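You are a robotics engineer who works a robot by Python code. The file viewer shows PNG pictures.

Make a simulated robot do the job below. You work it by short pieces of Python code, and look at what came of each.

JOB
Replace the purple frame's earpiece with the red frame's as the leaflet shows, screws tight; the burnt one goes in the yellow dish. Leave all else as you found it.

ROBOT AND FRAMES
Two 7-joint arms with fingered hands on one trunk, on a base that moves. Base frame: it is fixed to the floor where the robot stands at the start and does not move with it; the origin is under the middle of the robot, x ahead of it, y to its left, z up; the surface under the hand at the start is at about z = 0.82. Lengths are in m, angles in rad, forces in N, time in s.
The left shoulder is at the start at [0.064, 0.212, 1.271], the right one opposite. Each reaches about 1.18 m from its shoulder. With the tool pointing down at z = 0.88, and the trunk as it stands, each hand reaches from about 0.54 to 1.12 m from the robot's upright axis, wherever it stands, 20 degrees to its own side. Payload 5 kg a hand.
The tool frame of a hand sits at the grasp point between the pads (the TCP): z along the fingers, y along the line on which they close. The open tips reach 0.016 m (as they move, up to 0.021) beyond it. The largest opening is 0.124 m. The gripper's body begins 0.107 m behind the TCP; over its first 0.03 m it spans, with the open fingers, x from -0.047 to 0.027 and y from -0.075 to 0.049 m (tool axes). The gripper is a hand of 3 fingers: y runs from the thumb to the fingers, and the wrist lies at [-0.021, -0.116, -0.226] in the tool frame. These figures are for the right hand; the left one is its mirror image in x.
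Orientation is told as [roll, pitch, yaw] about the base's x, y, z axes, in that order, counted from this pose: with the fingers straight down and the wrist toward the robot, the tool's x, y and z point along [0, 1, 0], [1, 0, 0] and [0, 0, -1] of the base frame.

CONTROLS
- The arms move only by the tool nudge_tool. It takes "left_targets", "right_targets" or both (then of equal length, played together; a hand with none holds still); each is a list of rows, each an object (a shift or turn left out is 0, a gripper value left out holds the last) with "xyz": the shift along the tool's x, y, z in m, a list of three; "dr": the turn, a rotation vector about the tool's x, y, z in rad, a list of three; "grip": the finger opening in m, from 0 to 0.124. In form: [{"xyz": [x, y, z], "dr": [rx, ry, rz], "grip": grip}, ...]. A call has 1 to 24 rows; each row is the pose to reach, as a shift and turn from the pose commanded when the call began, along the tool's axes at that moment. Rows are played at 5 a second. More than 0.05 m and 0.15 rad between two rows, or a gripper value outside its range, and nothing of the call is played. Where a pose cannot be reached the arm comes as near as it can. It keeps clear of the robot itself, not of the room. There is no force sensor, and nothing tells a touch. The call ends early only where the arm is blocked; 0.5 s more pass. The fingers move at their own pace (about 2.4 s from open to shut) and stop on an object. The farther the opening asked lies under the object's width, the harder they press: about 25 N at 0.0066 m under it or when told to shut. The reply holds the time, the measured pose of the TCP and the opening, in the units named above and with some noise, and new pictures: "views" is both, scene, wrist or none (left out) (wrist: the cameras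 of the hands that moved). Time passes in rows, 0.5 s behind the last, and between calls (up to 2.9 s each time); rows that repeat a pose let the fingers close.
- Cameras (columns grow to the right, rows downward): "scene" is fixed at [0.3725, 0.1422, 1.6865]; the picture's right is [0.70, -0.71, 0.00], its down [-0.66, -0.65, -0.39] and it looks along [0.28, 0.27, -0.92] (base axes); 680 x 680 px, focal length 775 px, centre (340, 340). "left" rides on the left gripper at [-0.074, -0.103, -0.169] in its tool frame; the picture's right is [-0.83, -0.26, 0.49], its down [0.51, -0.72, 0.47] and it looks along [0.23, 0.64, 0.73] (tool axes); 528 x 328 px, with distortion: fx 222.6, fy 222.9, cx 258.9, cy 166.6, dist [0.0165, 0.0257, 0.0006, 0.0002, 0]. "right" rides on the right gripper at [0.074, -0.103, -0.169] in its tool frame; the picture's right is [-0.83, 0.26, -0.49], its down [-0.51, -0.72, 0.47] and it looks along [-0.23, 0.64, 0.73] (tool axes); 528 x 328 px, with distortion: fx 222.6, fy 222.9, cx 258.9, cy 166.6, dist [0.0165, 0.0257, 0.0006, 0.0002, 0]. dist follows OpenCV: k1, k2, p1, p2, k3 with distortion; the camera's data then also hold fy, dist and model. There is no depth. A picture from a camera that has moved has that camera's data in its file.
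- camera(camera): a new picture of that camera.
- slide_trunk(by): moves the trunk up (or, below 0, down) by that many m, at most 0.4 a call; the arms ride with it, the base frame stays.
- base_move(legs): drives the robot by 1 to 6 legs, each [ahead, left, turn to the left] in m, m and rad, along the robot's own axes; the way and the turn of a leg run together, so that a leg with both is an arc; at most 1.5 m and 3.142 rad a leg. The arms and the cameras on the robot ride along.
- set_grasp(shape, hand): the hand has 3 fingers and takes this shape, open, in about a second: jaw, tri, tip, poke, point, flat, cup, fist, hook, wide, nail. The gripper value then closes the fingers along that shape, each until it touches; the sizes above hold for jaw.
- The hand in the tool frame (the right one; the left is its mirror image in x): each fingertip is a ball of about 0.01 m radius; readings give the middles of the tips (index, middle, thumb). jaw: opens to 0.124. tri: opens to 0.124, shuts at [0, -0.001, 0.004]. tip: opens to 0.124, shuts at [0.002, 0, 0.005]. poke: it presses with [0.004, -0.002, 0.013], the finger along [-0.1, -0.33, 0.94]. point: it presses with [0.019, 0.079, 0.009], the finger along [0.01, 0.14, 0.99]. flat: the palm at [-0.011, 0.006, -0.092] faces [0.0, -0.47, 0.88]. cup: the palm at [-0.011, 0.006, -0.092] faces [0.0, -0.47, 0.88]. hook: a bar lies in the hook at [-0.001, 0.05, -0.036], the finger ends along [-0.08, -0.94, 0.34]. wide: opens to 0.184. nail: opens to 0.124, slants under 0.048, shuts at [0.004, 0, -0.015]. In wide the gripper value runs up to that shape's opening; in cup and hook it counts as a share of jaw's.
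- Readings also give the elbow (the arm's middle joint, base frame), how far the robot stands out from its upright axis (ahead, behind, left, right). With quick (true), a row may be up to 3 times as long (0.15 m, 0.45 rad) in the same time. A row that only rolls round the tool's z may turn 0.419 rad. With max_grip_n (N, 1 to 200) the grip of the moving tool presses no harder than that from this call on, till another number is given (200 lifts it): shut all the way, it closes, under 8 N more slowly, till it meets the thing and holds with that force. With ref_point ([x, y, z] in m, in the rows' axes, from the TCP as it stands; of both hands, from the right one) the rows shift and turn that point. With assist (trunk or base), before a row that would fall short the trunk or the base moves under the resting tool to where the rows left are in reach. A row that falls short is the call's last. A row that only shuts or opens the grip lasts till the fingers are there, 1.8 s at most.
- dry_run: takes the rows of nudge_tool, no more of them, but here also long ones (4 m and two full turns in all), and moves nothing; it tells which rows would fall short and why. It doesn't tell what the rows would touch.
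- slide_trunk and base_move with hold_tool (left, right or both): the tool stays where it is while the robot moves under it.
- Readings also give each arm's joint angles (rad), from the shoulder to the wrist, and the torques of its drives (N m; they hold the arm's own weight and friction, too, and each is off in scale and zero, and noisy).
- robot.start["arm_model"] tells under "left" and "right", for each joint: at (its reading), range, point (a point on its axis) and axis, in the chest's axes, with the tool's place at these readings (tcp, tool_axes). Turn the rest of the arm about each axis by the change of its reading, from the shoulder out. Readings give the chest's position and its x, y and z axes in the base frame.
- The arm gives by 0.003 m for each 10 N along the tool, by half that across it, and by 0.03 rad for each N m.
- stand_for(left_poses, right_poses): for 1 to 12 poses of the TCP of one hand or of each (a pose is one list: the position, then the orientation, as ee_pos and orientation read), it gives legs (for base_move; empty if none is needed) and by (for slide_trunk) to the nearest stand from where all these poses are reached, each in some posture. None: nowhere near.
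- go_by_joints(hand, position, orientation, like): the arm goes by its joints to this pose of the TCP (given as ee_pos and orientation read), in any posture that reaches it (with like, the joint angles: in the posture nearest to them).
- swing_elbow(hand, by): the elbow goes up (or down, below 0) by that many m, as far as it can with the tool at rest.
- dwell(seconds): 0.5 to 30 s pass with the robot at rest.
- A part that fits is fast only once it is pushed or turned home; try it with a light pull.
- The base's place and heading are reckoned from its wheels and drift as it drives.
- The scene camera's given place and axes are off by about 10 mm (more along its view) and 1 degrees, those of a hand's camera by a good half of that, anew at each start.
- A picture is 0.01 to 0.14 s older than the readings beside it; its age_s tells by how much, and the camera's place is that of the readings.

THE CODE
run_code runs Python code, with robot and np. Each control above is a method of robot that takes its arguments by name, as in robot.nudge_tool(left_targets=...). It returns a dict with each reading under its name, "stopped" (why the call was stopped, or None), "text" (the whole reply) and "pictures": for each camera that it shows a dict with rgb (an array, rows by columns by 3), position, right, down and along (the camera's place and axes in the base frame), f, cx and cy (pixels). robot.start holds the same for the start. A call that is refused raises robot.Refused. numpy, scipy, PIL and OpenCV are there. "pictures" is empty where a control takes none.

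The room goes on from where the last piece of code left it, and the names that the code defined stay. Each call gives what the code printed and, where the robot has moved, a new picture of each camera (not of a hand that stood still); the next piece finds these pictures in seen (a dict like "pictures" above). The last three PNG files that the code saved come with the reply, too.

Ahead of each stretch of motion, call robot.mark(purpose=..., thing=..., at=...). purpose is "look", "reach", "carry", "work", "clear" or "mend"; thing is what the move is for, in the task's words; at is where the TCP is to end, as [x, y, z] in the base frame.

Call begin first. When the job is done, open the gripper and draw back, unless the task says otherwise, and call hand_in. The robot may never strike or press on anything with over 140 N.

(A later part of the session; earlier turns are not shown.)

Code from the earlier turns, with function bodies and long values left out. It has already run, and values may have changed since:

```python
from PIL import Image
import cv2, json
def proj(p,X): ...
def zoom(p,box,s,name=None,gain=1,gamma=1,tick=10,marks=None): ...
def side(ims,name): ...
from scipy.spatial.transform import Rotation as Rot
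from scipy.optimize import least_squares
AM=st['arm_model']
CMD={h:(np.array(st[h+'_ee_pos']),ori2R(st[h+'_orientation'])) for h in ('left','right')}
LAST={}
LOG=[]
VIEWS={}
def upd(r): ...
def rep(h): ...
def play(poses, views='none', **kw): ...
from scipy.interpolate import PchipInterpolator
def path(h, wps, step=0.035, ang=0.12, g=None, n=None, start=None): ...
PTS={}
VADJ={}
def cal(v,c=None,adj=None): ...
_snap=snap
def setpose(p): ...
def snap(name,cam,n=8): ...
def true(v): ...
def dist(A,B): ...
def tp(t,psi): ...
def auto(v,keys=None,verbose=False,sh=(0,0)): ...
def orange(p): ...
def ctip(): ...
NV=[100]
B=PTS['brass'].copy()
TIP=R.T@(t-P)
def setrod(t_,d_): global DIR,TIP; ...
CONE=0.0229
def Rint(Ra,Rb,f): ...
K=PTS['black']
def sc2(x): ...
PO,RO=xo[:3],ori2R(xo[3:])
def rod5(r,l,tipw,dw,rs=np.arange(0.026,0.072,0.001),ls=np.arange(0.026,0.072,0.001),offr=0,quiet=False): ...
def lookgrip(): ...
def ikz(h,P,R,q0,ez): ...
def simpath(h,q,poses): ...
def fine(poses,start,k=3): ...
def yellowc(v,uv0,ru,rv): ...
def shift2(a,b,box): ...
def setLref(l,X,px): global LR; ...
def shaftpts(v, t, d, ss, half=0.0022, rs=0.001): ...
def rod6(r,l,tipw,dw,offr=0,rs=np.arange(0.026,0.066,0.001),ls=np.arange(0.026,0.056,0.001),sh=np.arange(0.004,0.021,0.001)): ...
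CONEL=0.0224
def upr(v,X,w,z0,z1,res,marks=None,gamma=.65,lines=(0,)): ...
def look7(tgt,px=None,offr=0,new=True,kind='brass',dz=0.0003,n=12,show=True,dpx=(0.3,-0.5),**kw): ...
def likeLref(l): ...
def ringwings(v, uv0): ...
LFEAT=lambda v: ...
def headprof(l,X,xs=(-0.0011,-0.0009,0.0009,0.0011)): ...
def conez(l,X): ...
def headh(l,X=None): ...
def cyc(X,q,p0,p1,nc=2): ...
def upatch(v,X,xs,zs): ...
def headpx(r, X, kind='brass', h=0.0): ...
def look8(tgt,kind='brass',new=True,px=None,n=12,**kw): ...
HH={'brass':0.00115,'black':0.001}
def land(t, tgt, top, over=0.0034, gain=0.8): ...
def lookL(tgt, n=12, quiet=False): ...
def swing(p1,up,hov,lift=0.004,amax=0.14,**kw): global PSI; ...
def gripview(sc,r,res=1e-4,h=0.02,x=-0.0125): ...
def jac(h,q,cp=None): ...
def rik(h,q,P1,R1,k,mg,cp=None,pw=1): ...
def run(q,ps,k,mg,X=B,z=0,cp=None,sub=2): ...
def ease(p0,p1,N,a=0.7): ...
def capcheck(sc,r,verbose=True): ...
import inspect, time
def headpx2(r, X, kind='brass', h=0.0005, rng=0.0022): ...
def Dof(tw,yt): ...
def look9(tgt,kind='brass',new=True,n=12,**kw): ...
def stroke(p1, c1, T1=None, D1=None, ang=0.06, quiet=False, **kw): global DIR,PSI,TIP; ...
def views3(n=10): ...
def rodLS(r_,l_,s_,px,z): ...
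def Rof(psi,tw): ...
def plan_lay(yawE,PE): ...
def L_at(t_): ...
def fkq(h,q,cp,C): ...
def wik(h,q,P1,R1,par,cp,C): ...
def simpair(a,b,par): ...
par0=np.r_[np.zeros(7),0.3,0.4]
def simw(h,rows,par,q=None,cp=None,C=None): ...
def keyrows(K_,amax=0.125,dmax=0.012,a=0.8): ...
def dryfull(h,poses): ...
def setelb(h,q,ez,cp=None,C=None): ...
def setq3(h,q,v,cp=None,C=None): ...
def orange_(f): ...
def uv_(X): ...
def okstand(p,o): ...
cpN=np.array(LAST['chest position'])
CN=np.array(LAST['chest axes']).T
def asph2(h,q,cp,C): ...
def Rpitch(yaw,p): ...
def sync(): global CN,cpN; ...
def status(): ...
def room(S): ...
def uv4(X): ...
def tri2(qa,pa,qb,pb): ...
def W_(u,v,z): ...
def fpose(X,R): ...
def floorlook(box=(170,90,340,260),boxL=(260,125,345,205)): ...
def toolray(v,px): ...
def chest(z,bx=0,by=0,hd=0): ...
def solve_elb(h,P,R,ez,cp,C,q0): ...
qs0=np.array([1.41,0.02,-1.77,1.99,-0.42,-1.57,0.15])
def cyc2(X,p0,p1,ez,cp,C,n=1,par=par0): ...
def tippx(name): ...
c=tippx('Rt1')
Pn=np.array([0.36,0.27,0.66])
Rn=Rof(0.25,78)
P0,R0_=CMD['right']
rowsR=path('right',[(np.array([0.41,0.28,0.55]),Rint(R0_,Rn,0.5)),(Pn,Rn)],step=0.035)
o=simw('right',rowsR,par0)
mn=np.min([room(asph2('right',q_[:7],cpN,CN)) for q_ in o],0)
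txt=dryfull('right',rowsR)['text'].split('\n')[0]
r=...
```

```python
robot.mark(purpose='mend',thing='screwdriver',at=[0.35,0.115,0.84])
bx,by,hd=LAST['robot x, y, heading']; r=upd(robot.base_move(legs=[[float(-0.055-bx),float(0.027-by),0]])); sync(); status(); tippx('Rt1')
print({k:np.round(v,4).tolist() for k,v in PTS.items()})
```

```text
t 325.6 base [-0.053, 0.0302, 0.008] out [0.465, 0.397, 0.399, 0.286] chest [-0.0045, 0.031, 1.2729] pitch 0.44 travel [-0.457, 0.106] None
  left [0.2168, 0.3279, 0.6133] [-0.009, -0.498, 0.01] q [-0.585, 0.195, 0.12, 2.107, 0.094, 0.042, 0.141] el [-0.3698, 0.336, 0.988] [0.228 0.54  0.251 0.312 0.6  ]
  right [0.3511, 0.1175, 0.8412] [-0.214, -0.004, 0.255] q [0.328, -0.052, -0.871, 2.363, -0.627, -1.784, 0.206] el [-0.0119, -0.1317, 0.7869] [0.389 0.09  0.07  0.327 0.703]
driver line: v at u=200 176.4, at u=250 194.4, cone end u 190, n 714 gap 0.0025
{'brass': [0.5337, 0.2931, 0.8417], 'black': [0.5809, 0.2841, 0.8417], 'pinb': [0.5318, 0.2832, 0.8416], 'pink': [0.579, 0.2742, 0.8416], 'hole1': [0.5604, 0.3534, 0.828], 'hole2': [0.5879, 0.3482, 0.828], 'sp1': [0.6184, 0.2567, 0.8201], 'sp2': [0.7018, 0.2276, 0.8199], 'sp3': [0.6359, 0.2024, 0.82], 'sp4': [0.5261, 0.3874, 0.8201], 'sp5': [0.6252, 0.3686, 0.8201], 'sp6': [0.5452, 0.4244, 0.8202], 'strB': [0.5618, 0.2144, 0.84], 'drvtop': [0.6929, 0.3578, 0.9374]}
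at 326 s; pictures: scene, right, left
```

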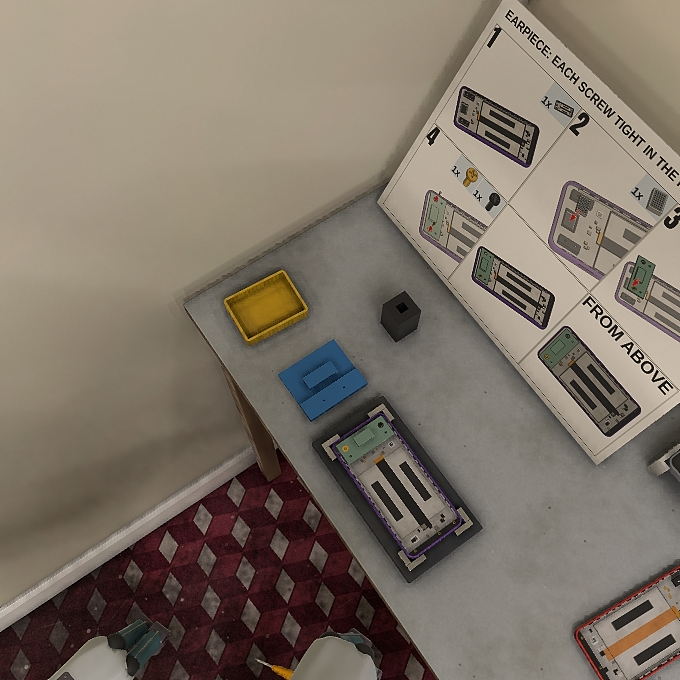

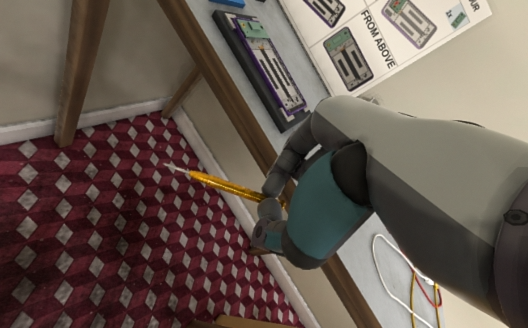

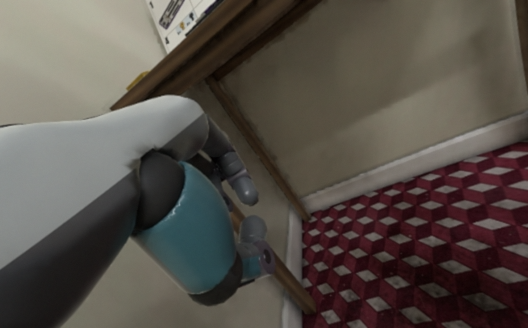

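```python
Pm_=np.array([0.56,0.20,0.955]); Rm_=Rof(0.75,52)
wR=[(np.array([0.37,0.13,0.905]),Rof(0.35,70)),(np.array([0.47,0.17,0.945]),Rof(0.55,60)),(Pm_,Rm_)]
rowsR=path('right',wR,step=0.03); rows2=path('right',[tp(B+[0,0,0.012],1.2)[:2]],start=(Pm_,Rm_)); o=simw('right',rowsR+rows2,par0)
for x,q_ in list(zip(rowsR+rows2,o))[::2]: print(np.round(x[0],3),np.round(q_,2),room(asph2('right',q_[:7],cpN,CN)),'tip z %.3f'%(x[0]+x[1]@TIP)[2])
print(len(rowsR),len(rows2),dryfull('right',rowsR+rows2)['text'].split('\n')[0])
R0_=CMD['left'][1]
rowsL=path('left',[(np.array([0.33,0.36,0.80]),Rint(R0_,RO,0.55)),(np.array([0.44,0.385,0.90]),Rint(R0_,RO,0.95)),(np.array([0.53,0.40,0.912]),RO),(PO+[0,0.006,0.006],RO)],step=0.032); o=simw('left',rowsL,par0)
for x,q_ in list(zip(rowsL,o))[::2]+[(rowsL[-1],o[-1])]: print(np.round(x[0],3),np.round(q_,2),room(asph2('left',q_[:7],cpN,CN)))
print(len(rowsL),dryfull('left',rowsL[:24])['text'].split('\n')[0])
```

```text
[0.353 0.12  0.86 ] [ 0.36 -0.08 -0.89  2.37 -0.66 -1.83  0.15  0.79  0.  ] [0.384 0.101 0.079 0.327 0.705] tip z 0.831
[0.367 0.128 0.9  ] [ 0.44 -0.15 -0.92  2.36 -0.71 -1.91  0.01  0.8   0.  ] [0.372 0.131 0.099 0.323 0.71 ] tip z 0.863
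[0.4   0.143 0.925] [ 0.52 -0.2  -0.9   2.3  -0.72 -1.92 -0.11  0.8   0.  ] [0.352 0.155 0.108 0.304 0.72 ] tip z 0.880
[0.455 0.164 0.942] [ 0.62 -0.24 -0.86  2.2  -0.66 -1.87 -0.22  0.82  0.  ] [0.317 0.175 0.115 0.277 0.733] tip z 0.890
[0.503 0.182 0.95 ] [ 0.7  -0.24 -0.83  2.11 -0.59 -1.81 -0.29  0.83  0.  ] [0.288 0.182 0.122 0.257 0.744] tip z 0.892
[0.544 0.195 0.955] [ 0.78 -0.23 -0.81  2.03 -0.51 -1.74 -0.34  0.84  0.  ] [0.267 0.182 0.126 0.243 0.754] tip z 0.891
[0.559 0.206 0.955] [ 0.81 -0.19 -0.85  2.01 -0.49 -1.68 -0.34  0.84  0.  ] [0.253 0.172 0.125 0.232 0.756] tip z 0.886
[0.556 0.224 0.955] [ 0.83 -0.12 -0.96  2.02 -0.53 -1.59 -0.34  0.84  0.  ] [0.238 0.152 0.116 0.218 0.752] tip z 0.875
[0.552 0.245 0.955] [ 0.86 -0.05 -1.08  2.01 -0.6  -1.47 -0.33  0.84  0.  ] [0.222 0.132 0.101 0.202 0.752] tip z 0.865
[0.548 0.266 0.955] [ 0.89  0.   -1.19  1.99 -0.68 -1.35 -0.33  0.84  0.  ] [0.208 0.114 0.086 0.185 0.755] tip z 0.858
[0.545 0.284 0.955] [ 0.91  0.05 -1.27  1.97 -0.76 -1.24 -0.32  0.84  0.  ] [0.194 0.097 0.073 0.172 0.759] tip z 0.854
12 10 every row is in reach
[0.224 0.33  0.63 ] [-0.59  0.21  0.13  2.13  0.11  0.06  0.16  0.99  0.  ] [0.222 0.546 0.242 0.307 0.615]
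[0.242 0.336 0.669] [-0.61  0.26  0.15  2.18  0.14  0.09  0.19  1.    0.  ] [0.207 0.559 0.22  0.291 0.65 ]
[0.267 0.343 0.713] [-0.61  0.31  0.18  2.22  0.18  0.13  0.23  1.    0.  ] [0.188 0.573 0.198 0.27  0.691]
[0.299 0.352 0.76 ] [-0.59  0.36  0.21  2.26  0.22  0.17  0.28  1.    0.  ] [0.166 0.578 0.171 0.24  0.733]
[0.335 0.361 0.807] [-0.54  0.42  0.25  2.27  0.26  0.21  0.33  0.99  0.  ] [0.143 0.583 0.142 0.21  0.775]
[0.378 0.372 0.857] [-0.46  0.47  0.27  2.26  0.31  0.28  0.39  0.97  0.  ] [0.116 0.587 0.124 0.189 0.802]
[0.426 0.382 0.895] [-0.34  0.52  0.27  2.22  0.34  0.31  0.44  0.95  0.  ] [0.09  0.587 0.102 0.163 0.811]
[0.481 0.394 0.908] [-0.21  0.56  0.24  2.15  0.36  0.29  0.46  0.92  0.  ] [0.068 0.587 0.067 0.124 0.814]
[0.536 0.4   0.912] [-0.06  0.59  0.19  2.08  0.37  0.25  0.47  0.9   0.  ] [0.051 0.587 0.043 0.09  0.815]
[0.582 0.399 0.911] [0.06 0.6  0.13 2.01 0.37 0.22 0.47 0.89 0.  ] [0.044 0.587 0.04  0.078 0.802]
[0.62  0.395 0.907] [0.16 0.6  0.07 1.94 0.37 0.2  0.47 0.88 0.  ] [0.041 0.587 0.036 0.071 0.792]
[0.62  0.395 0.907] [0.16 0.6  0.07 1.94 0.37 0.2  0.47 0.88 0.  ] [0.041 0.587 0.036 0.071 0.792]
21 every row is in reach
at 326 s; pictures: scene
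```

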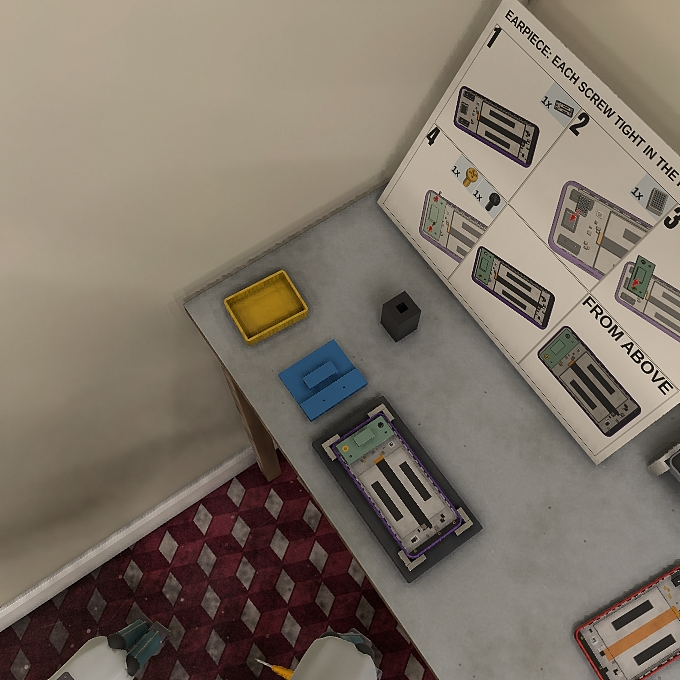

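```python
robot.mark(purpose='carry',thing='screwdriver',at=list(Pm_))
rowsL1=path('left',[(np.array([0.33,0.36,0.80]),Rint(R0_,RO,0.55)),(np.array([0.44,0.385,0.90]),Rint(R0_,RO,0.95)),(np.array([0.49,0.395,0.912]),RO)],step=0.036)
rowsR=path('right',wR,n=len(rowsL1))
r=play({'left':rowsL1,'right':rowsR}); status(); tippx('Rt1')
snap('R287','right',16); snap('L287','left',16); NV[0]=187
ks=[k for k in PTS if k!='drvtop']; X=np.array([PTS[k] for k in ks])
Image.fromarray(zoom(VIEWS['R287'],(0,40,300,328),3.5,gamma=.7,tick=20,marks=proj(cal('R287'),X))).save('a.png')
Image.fromarray(zoom(VIEWS['L287'],(250,200,528,328),4,gamma=.7,tick=20,marks=proj(cal('L287'),X))).save('b.png')
```

```text
t 329.1 base [-0.053, 0.0297, 0.008] out [0.649, 0.26, 0.56, 0.29] chest [-0.004, 0.0303, 1.274] pitch 0.44 travel [-0.457, 0.106] None
  left [0.4923, 0.3928, 0.9107] [-0.539, -1.136, 0.249] q [-0.173, 0.569, 0.227, 2.142, 0.367, 0.278, 0.461] el [-0.1817, 0.5049, 0.9175] [0.066 0.587 0.06  0.117 0.814]
  right [0.5609, 0.1999, 0.954] [-0.66, 0.005, 0.749] q [1.1, 0.002, -1.044, 2.002, -0.171, -1.847, 0.028] el [0.3241, -0.1487, 0.8975] [0.259 0.129 0.026 0.237 0.814]
driver line: v at u=200 176.6, at u=250 194.3, cone end u 190, n 655 gap 0.0025
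at 329 s; pictures: scene, right, left, a.png, b.png
```

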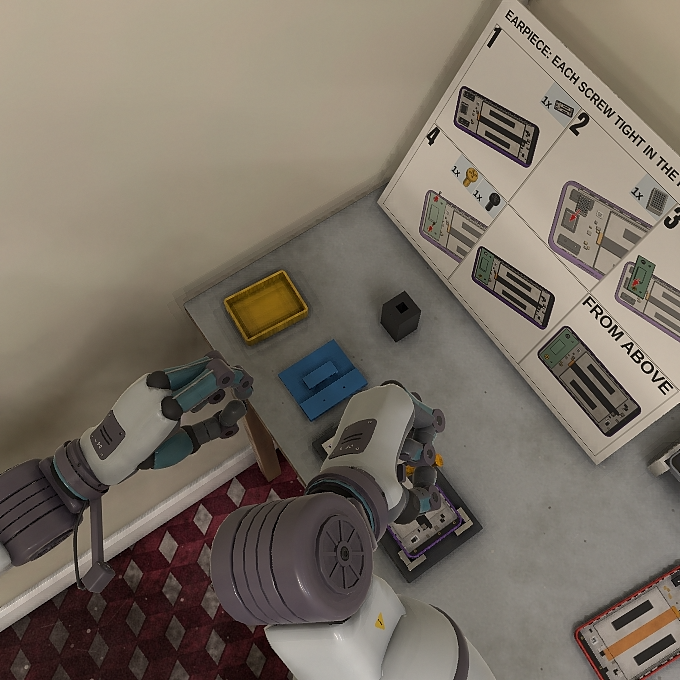

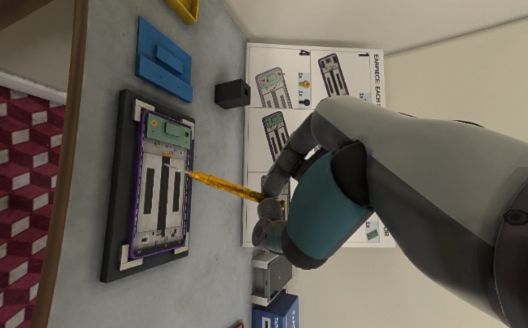

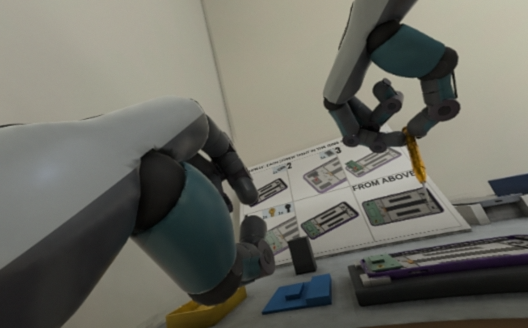

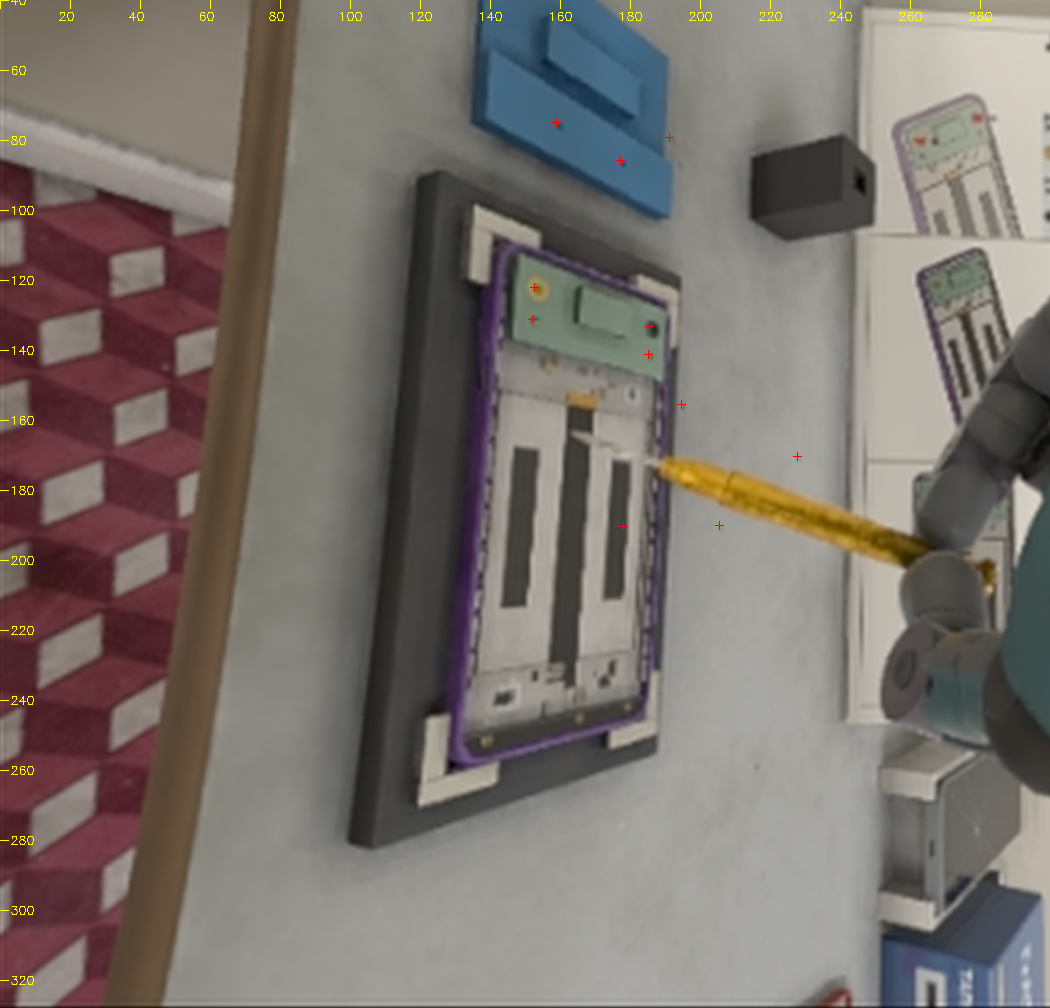

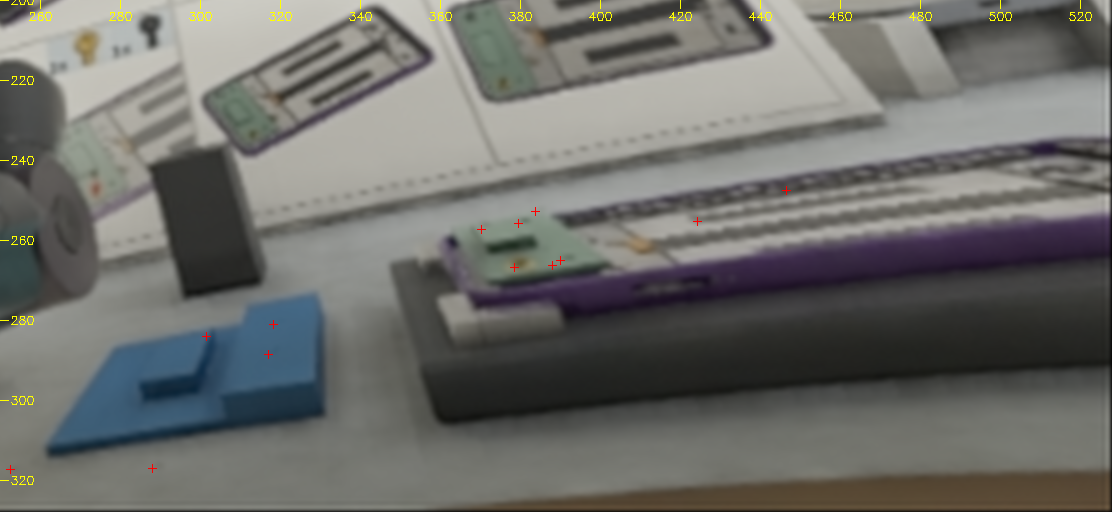

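```python
PTS.pop('drvtop',None)
o=auto('R287',sh=(0.8,0.6),verbose=True)
ks=[k for k in o if k in('brass','black','pinb','pink','hole1','hole2')]; X=np.array([PTS[k] for k in ks]); Y=np.array([o[k][1] for k in ks])
pl=np.array([379.6,266.4]); 
def res(a):
    e1=(proj(cal(VIEWS['R287'],None,np.r_[a[:3],0,0,0]),X)-Y).ravel()/0.2; e2=(proj(cal(VIEWS['L287'],None,np.r_[a[:3],0,0,0]),B)-pl)/0.6
    return np.r_[e1,e2,a[2]/0.0005]
s=least_squares(res,np.zeros(3),x_scale=1e-3,loss='soft_l1'); print(np.round(s.x*1e3,2),np.round(s.fun,1))
```

```text
{'brass': [0.92, 0.67], 'black': [0.88, 0.72], 'pinb': [0.59, -0.02], 'pink': [0.77, 0.76], 'hole1': [1.0, 1.1], 'hole2': [1.0, 1.24], 'sp1': [-3.08, -4.59], 'sp2': [0.35, 0.71], 'sp3': [0.47, 0.95], 'sp4': [1.23, 1.24], 'sp6': [1.0, 1.22], 'strB': [-1.74, 0.75]}
[-1.18  0.83 -0.01] [ 0.6  1.2 -0.7 -0.1  2.3  4.4 -0.1 -0.4 -0.4 -0.4 -1.2 -1.8 -1.2  0.  -0. ]
at 329 s; pictures: none, as the robot has not moved
```

```python
OFF=np.array([-0.0011,0.0008,0])
def upd(r):
    if 'right_ee_pos' in r or 'left_ee_pos' in r:
        d_={k:v for k,v in r.items() if k not in('pictures',)}
        for k in('left_ee_pos','right_ee_pos','left_elbow','right_elbow','chest position'):
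            if k in d_: d_[k]=np.round(np.array(d_[k])+OFF,4).tolist()
        LAST.update(d_); LOG.append({k:v for k,v in d_.items() if k!='text'})
    return r
def snap(name,cam,n=8):
    p=_snap(name,cam,n)
    if cam!='scene': p['position']=np.array(p['position'])+OFF; p['log']=LOG[-1]; setpose(p)
    VADJ.pop(name,None)
    return p
for h in CMD: CMD[h]=(CMD[h][0]+OFF,CMD[h][1])
# the driver in the hand, from both hand cameras
P,R=true('R287'); tp3=tri2(cal('R287'),(163.3,164),cal('L287'),(424.5,189)); print('tip guess',np.round(R.T@(tp3-P)*1e3,1))
t,d,tt,dt=rod5('R287','L287',P+R@np.array([0.102,-0.011,0.003]),R@Dof(7,-7),np.arange(0.026,0.075,0.001),np.arange(0.026,0.075,0.001))
print(np.round(tt*1e3,1),np.degrees(np.arcsin(dt)))
```

```text
tip guess [ 99.1 -16.9  -7. ]
R287 ang 14 tip [0.4954 0.2479 0.8939] left cone -2.80 lean [-0.574  0.428] in tool [100.9 -14.3  -0.4] twist 6.9 ytilt -7.2 at x=0 [ -1.4 -12.7]
[100.9 -14.3  -0.4] [79.9968 -7.2237  6.8827]
at 329 s; pictures: none, as the robot has not moved
```

```python
setrod([0.1015,-0.0125,0.002],Dof(7,-7.2)); cpN=np.array(LAST['chest position']); CN=np.array(LAST['chest axes']).T
goal=tp(B+[0,0,0.009],1.2); P0,R0_=CMD['right']
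rows2=path('right',[(P0*0.45+goal[0]*0.55+[0,0,0.012],Rint(R0_,goal[1],0.6)),goal[:2]],step=0.02,ang=0.11); o=simw('right',rows2,par0)
print(np.round([(x[0]+x[1]@TIP)[2] for x in rows2],3),np.min([room(asph2('right',q_[:7],cpN,CN)) for q_ in o],0),np.round(o[-1],2))
rowsL=path('left',[(np.array([0.56,0.398,0.910]),RO),(PO+[0,0.002,0.002],RO)],n=len(rows2)); ol=simw('left',rowsL,par0)
print('between hands',min(dist(asph2('right',a[:7],cpN,CN),asph2('left',b[:7],cpN,CN)) for a,b in zip(o,ol)),np.min([room(asph2('left',q_[:7],cpN,CN)) for q_ in ol],0))
robot.mark(purpose='reach',thing='brass screw',at=list(goal[0]))
r=play({'right':rows2,'left':rowsL}); PSI=1.2; status()
snap('R288','right',12); snap('L288','left',12); NV[0]=188
uv=proj(cal('L288'),B); print(uv); side([zoom(VIEWS['L288'],(440,250,528,328),9,gamma=.7,tick=10,marks=proj(cal('L288'),np.array([B,K]))),zoom(VIEWS['R288'],(140,135,230,200),9,gamma=.7,marks=proj(cal('R288'),np.array([B,K])))],'a.png')
```

```text
[0.89  0.888 0.885 0.882 0.878 0.874 0.87  0.865 0.86  0.855 0.851] [0.19  0.083 0.021 0.167 0.815] [ 1.22  0.13 -1.56  1.96 -0.7  -1.37 -0.03  0.93  0.  ]
between hands 0.03378913921201016 [0.045 0.587 0.032 0.07  0.791]
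t 331.8 base [-0.0531, 0.0297, 0.008] out [0.689, 0.26, 0.565, 0.31] chest [-0.0053, 0.0309, 1.2742] pitch 0.43 travel [-0.457, 0.106] None
  left [0.6223, 0.3897, 0.9036] [-0.537, -1.136, 0.249] q [0.169, 0.592, 0.063, 1.934, 0.361, 0.192, 0.461] el [-0.0578, 0.5091, 0.8729] [0.047 0.587 0.033 0.071 0.789]
  right [0.5447, 0.2893, 0.953] [-1.442, -0.13, 1.311] q [1.236, 0.133, -1.567, 1.962, -0.693, -1.374, -0.009] el [0.359, -0.2074, 0.9342] [0.191 0.083 0.029 0.169 0.847]
[501.6813 315.0623]
at 332 s; pictures: scene, right, left, a.png
```

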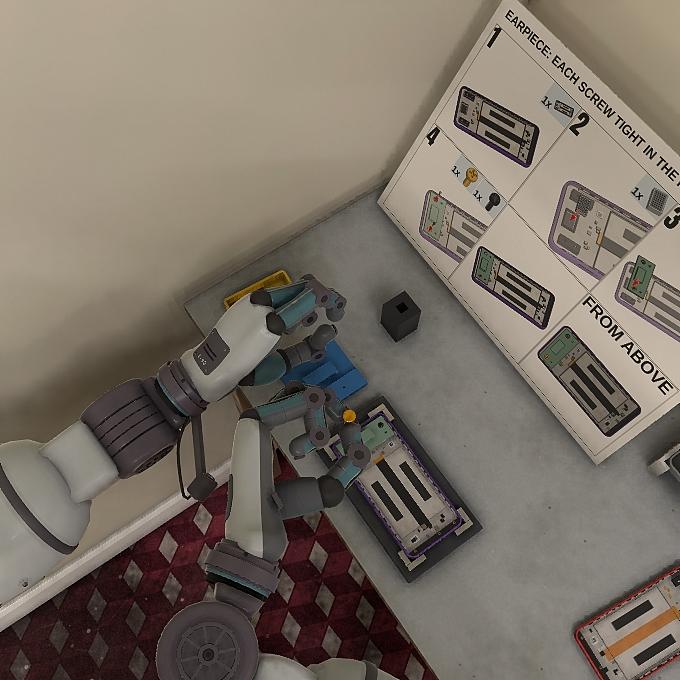

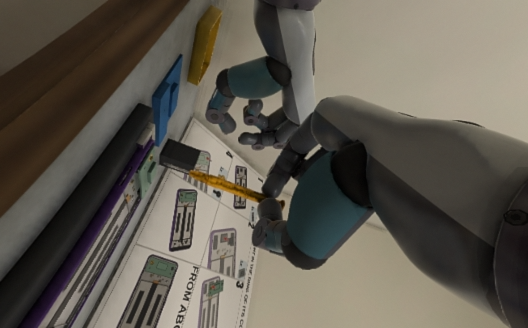

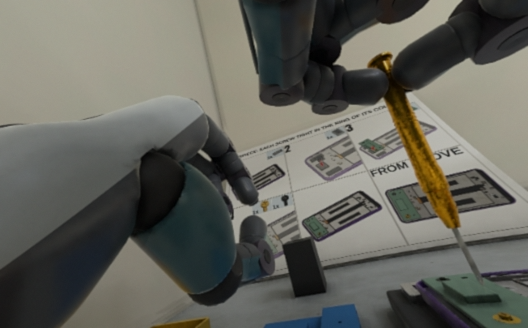

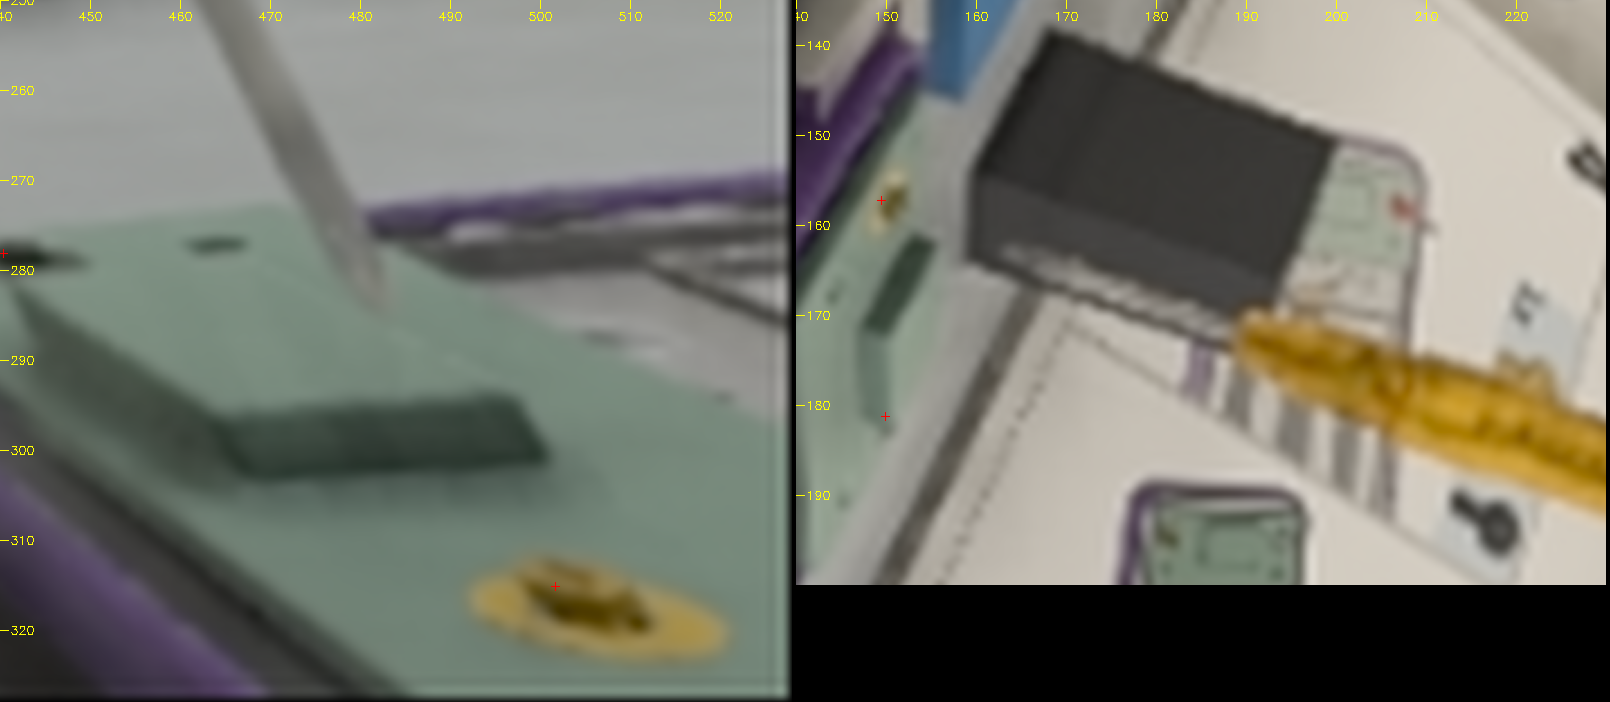

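```python
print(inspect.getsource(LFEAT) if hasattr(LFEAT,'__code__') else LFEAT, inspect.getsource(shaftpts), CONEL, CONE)
px=ringwings('L288',(506.3,318)); print(px); setLref('L288',B,px); LFEAT=lambda l: ringwings(l,proj(cal(LR),B))
t,d,tt,dt=look9(B,new=False,show=False)
setrod(tt,dt); b=t-ctip(); print('bias',np.round(b*1e3,2))
robot.mark(purpose='reach',thing='brass screw',at=list(tp(B+[0,0,0.002],1.26)[0]))
g=B+[0,0,0.0014+0.001]-b; c0=ctip(); PL_,RL_=CMD['left']; PLn=PL_+[-0.002,-0.003,-0.002]
rows=[tp(c0+(g-c0)*f,1.2+0.06*f) for f in (0.35,0.7,1.0)]
r=play({'right':rows,'left':[(PL_+(PLn-PL_)*f,RL_,None) for f in (0.4,0.8,1)]}); PSI=1.26; rep('right')
NV[0]+=1; snap('R289','right',12); snap('L289','left',12); VADJ['L289']=VADJ['L288'].copy(); px=ringwings('L289',proj(cal('L289'),B)); print(px); setLref('L289',B,px)
t,d,tt,dt=look9(B,new=False)
```

```text
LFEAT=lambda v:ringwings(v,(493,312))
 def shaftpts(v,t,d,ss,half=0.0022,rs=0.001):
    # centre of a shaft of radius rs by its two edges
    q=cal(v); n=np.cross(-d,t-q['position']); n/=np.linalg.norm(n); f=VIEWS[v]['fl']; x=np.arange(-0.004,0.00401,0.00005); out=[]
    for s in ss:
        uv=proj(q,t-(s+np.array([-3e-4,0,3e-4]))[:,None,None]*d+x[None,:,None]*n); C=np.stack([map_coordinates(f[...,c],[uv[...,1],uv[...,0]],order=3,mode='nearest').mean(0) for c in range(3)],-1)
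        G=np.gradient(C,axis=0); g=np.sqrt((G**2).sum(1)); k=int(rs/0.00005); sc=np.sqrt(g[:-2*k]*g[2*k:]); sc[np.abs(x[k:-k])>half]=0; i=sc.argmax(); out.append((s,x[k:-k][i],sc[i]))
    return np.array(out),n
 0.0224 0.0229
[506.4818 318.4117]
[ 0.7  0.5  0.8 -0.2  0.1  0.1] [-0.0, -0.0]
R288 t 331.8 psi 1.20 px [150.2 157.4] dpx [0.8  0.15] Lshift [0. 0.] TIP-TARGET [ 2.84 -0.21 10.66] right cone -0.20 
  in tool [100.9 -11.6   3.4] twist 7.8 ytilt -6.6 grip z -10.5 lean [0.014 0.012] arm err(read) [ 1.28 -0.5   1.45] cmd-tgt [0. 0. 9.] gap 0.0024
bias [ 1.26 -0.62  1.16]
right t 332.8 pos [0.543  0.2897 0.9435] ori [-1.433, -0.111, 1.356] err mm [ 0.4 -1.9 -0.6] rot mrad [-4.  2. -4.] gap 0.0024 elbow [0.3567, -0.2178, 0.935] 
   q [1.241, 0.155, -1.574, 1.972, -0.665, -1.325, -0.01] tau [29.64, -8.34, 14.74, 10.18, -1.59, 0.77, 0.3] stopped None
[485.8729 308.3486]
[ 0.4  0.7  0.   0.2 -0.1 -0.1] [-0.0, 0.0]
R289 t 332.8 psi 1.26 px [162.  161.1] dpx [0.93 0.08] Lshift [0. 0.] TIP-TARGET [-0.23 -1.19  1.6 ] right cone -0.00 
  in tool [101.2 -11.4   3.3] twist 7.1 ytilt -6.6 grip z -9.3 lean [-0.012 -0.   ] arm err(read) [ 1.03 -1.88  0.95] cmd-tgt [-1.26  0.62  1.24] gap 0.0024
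at 333 s; pictures: scene, right, a.png
```

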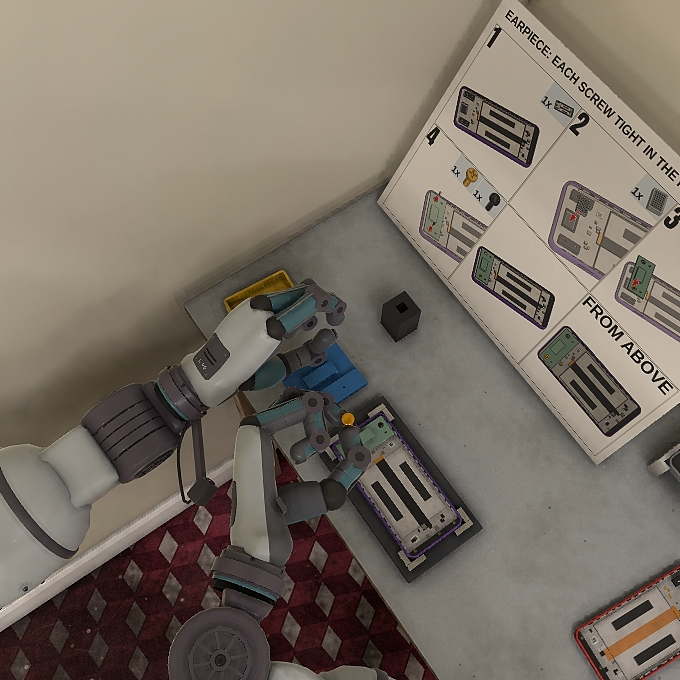

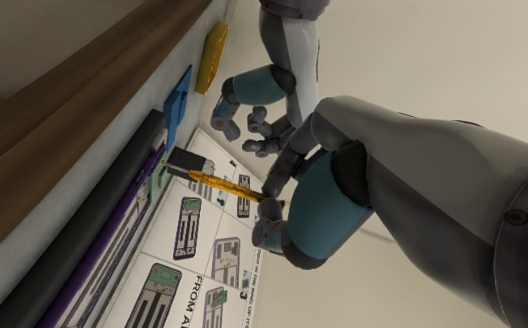

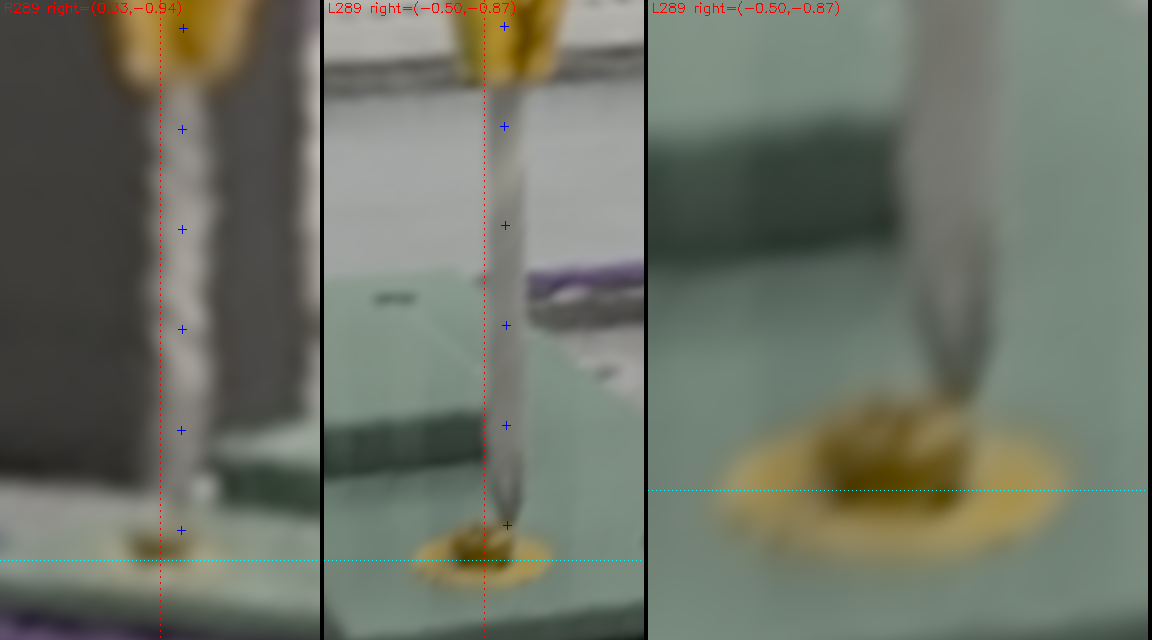

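```python
def landr(t,tgt,top,sg=1,over=0.0013,gain=1.0,dps=0.018):
    global PSI
    c0=ctip(); e=(tgt-t)*gain; e[2]=0; h=t[2]-(tgt[2]+top); zc=c0[2]-h; g=c0+e; zh=max(zc+0.0007,min(c0[2],zc+0.0012)); rows=[]
    if np.linalg.norm(e)>0.0008 or h<0.0003: rows.append(np.r_[(c0+0.7*e)[:2],max(zh,c0[2])+0.0002])
    rows+=[np.r_[g[:2],zh],np.r_[g[:2],zc-0.0003],np.r_[g[:2],zc-over]]
    r=play({'right':[tp(x,PSI+sg*dps*(i+1)) for i,x in enumerate(rows)]}); PSI=PSI+sg*dps*len(rows); return r
HH['brass']=0.00135
robot.mark(purpose='work',thing='brass screw',at=list(tp(B+[0,0,0.001],1.33)[0]))
r=landr(t,B,HH['brass']); rep('right')
t,d,tt,dt=look9(B)
```

```text
right t 334.1 pos [0.5436 0.2926 0.9438] ori [-1.427, -0.116, 1.433] err mm [ 0.6 -0.9  1.3] rot mrad [2. 7. 2.] gap 0.0024 elbow [0.361, -0.2344, 0.9391] 
   q [1.257, 0.19, -1.58, 1.991, -0.641, -1.244, 0.003] tau [28.66, -5.65, 13.89, 8.67, -1.07, 0.45, 0.33] stopped None
R290 t 334.1 psi 1.33 px [162.1 163.6] dpx [ 0.68 -0.65] Lshift [ 0.4 -0. ] TIP-TARGET [-0.13  0.56  1.48] right cone -0.20 
  in tool [100.3 -11.5   3.5] twist 7.3 ytilt -6.7 grip z -9.4 lean [-0.014  0.001] arm err(read) [ 0.42 -0.62  1.19] cmd-tgt [-1.02  1.81 -0.31] gap 0.0024
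at 335 s; pictures: scene, right, a.png
```

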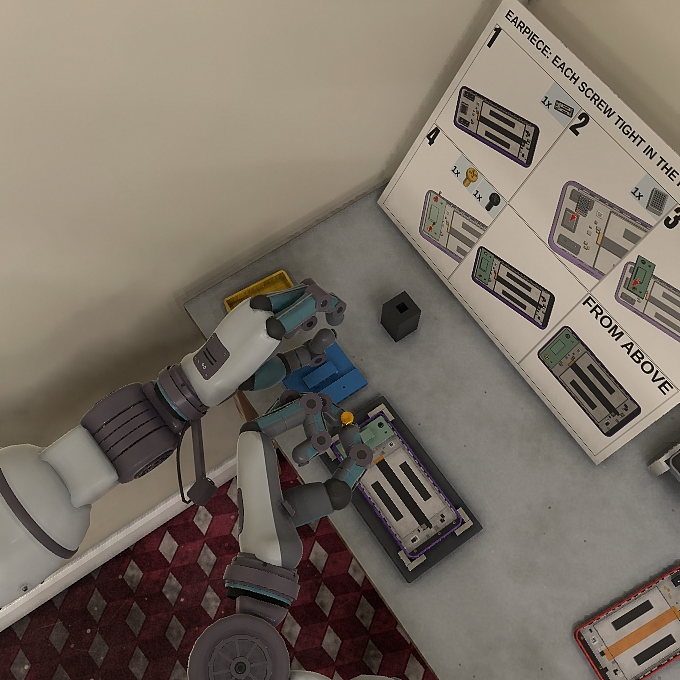

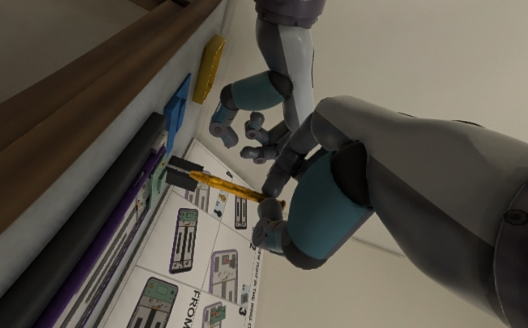

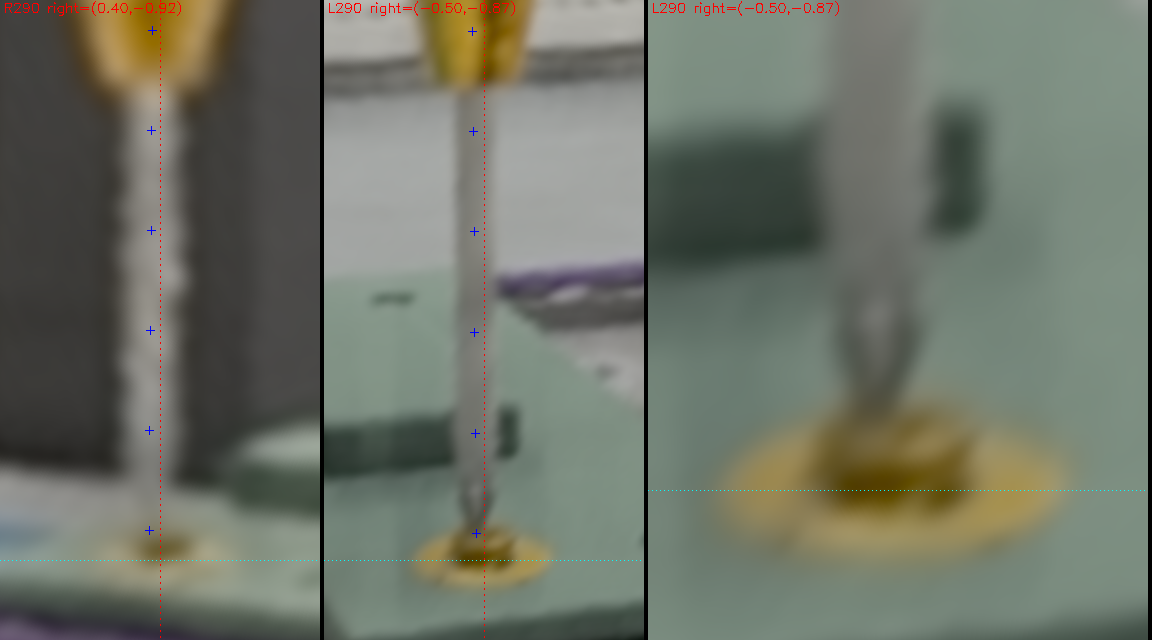

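```python
robot.mark(purpose='work',thing='brass screw',at=list(tp(ctip(),2.2)[0]))
r=play({'right':[tp(ctip()+[0,0,-0.0005],PSI+0.02)]}) if False else None
def strokeN(p1,dz=-0.0008,dxy=(0,0),ang=0.075,dz0=-0.0006,quiet=False):
    global PSI
    p0=PSI; c0=ctip(); N=min(24,int(np.ceil(abs(p1-p0)/ang))+3); i=np.arange(1,N+1); w=np.minimum(1,np.minimum(i/3.0,(N+1-i)/3.0)); f=np.cumsum(w)/w.sum()
    rows=[tp(c0+np.r_[np.array(dxy)*x,dz*x+dz0*min(1,k/2)],p0+(p1-p0)*x) for k,x in zip(i,f)]
    r=play({'right':rows}); PSI=p1
    if not quiet: rep('right')
    return r
r=strokeN(2.2,dz=-0.0005,dxy=(0.0003,-0.0008))
t,d,tt,dt=look9(B)
```

```text
right t 338.1 pos [0.5412 0.3004 0.9419] ori [-1.43, -0.116, 2.3] err mm [ 0.5 -0.7  0.5] rot mrad [-2.  4.  0.] gap 0.0024 elbow [0.381, -0.3696, 1.0227] 
   q [1.417, 0.489, -1.545, 1.939, -0.632, -0.077, 0.236] tau [34.61, -0.87, 18.55, 7.32, 0.23, 0.23, 0.31] stopped None
R291 t 338.1 psi 2.20 px [164.6 163. ] dpx [ 0.67 -0.64] Lshift [1.3 0.1] TIP-TARGET [2.32 5.58 1.15] right cone -0.10 
  in tool [98.7 -7.9  9.1] twist 9.8 ytilt -3.9 grip z -8.0 lean [-0.007  0.056] arm err(read) [ 0.29 -1.92  0.78] cmd-tgt [-0.72  1.01 -1.41] gap 0.0024
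at 338 s; pictures: scene, right, a.png
```

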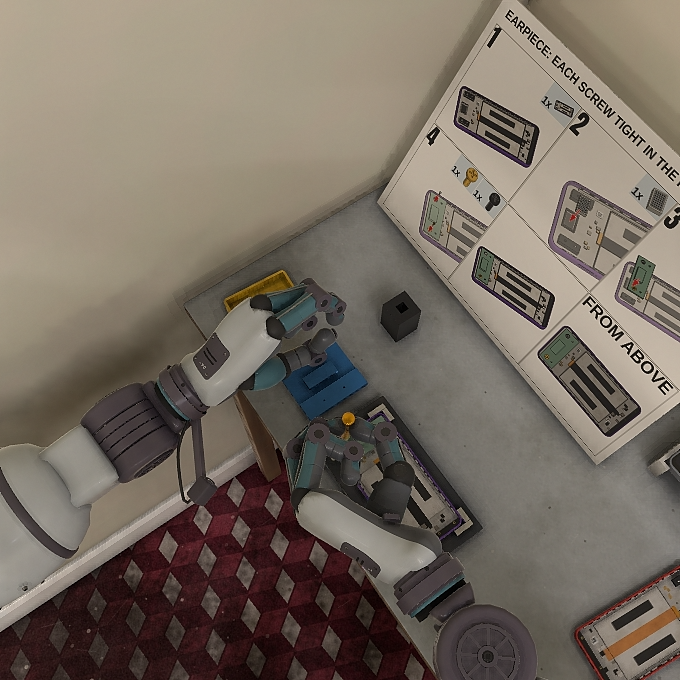

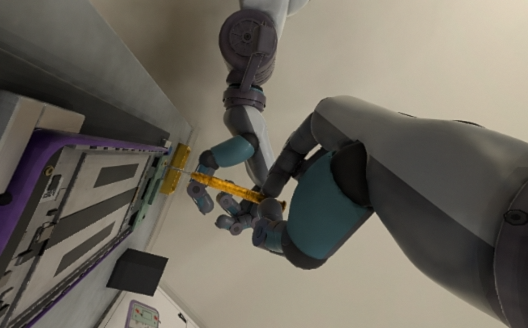

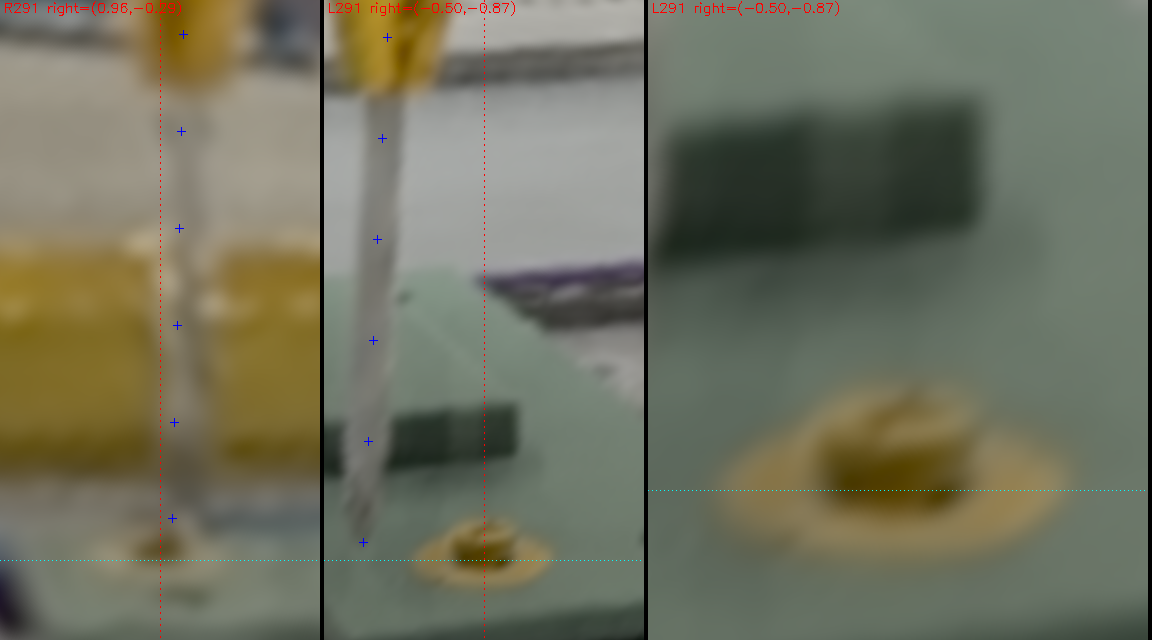

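```python
headh('L289'); headh('L291')
robot.mark(purpose='mend',thing='brass screw',at=list(tp(B+[0,0,0.002],2.26)[0]))
first=tp(ctip()+[0,0,0.002],PSI+0.01); tcorr=t+0.0006*np.array([0.96,-0.29,0]); P,R=true('R291')
setrod(R.T@(tcorr-P),Dof(9.8,-4.2)); b=tcorr-ctip(); print('bias',np.round(b*1e3,2))
g=B+[0,0,HH['brass']+0.0015]-b
rows=[first,tp(ctip()*0.5+g*0.5+[0,0,0.0015],2.225),tp(g+[0,0,0.0007],2.24),tp(g+[0,0,0.0003],2.255),tp(g,2.27)]
r=play({'right':rows},max_grip_n=10); PSI=2.27; rep('right'); print(LAST['right_fingertips'])
t,d,tt,dt=look9(B)
```

```text
L289 dark band -0.44..0.86  yellow -1.48..1.96 cone [24.11  1.06]
L291 dark band -0.40..0.96  yellow -1.56..2.14 cone [23.76 -3.38]
bias [ 0.96 -2.11  0.76]
right t 339.5 pos [0.5384 0.2999 0.9431] ori [-1.4, -0.076, 2.331] err mm [ 1.  -1.3  0.2] rot mrad [ 2.  1. -1.] gap 0.0019 elbow [0.3998, -0.3723, 1.0531] 
   q [1.51, 0.489, -1.621, 1.946, -0.592, -0.079, 0.25] tau [35.53, 1.28, 17.61, 7.11, 0.09, 0.11, 0.26] stopped None
[[0.0061, 0.0097, -0.0157], [-0.0129, -0.0033, -0.0717], [0.0026, -0.0119, -0.0169]]
R292 t 339.5 psi 2.27 px [163.1 163.6] dpx [ 0.25 -0.28] Lshift [ 0.5 -0.9] TIP-TARGET [-1.29  3.6   2.67] right cone +0.10 
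  in tool [99.  -5.2 10.1] twist 10.8 ytilt -2.4 grip z -8.7 lean [-0.011  0.037] arm err(read) [ 1.18 -1.2   0.58] cmd-tgt [-0.96  2.11  2.09] gap 0.0019
at 340 s; pictures: scene, a.png
```

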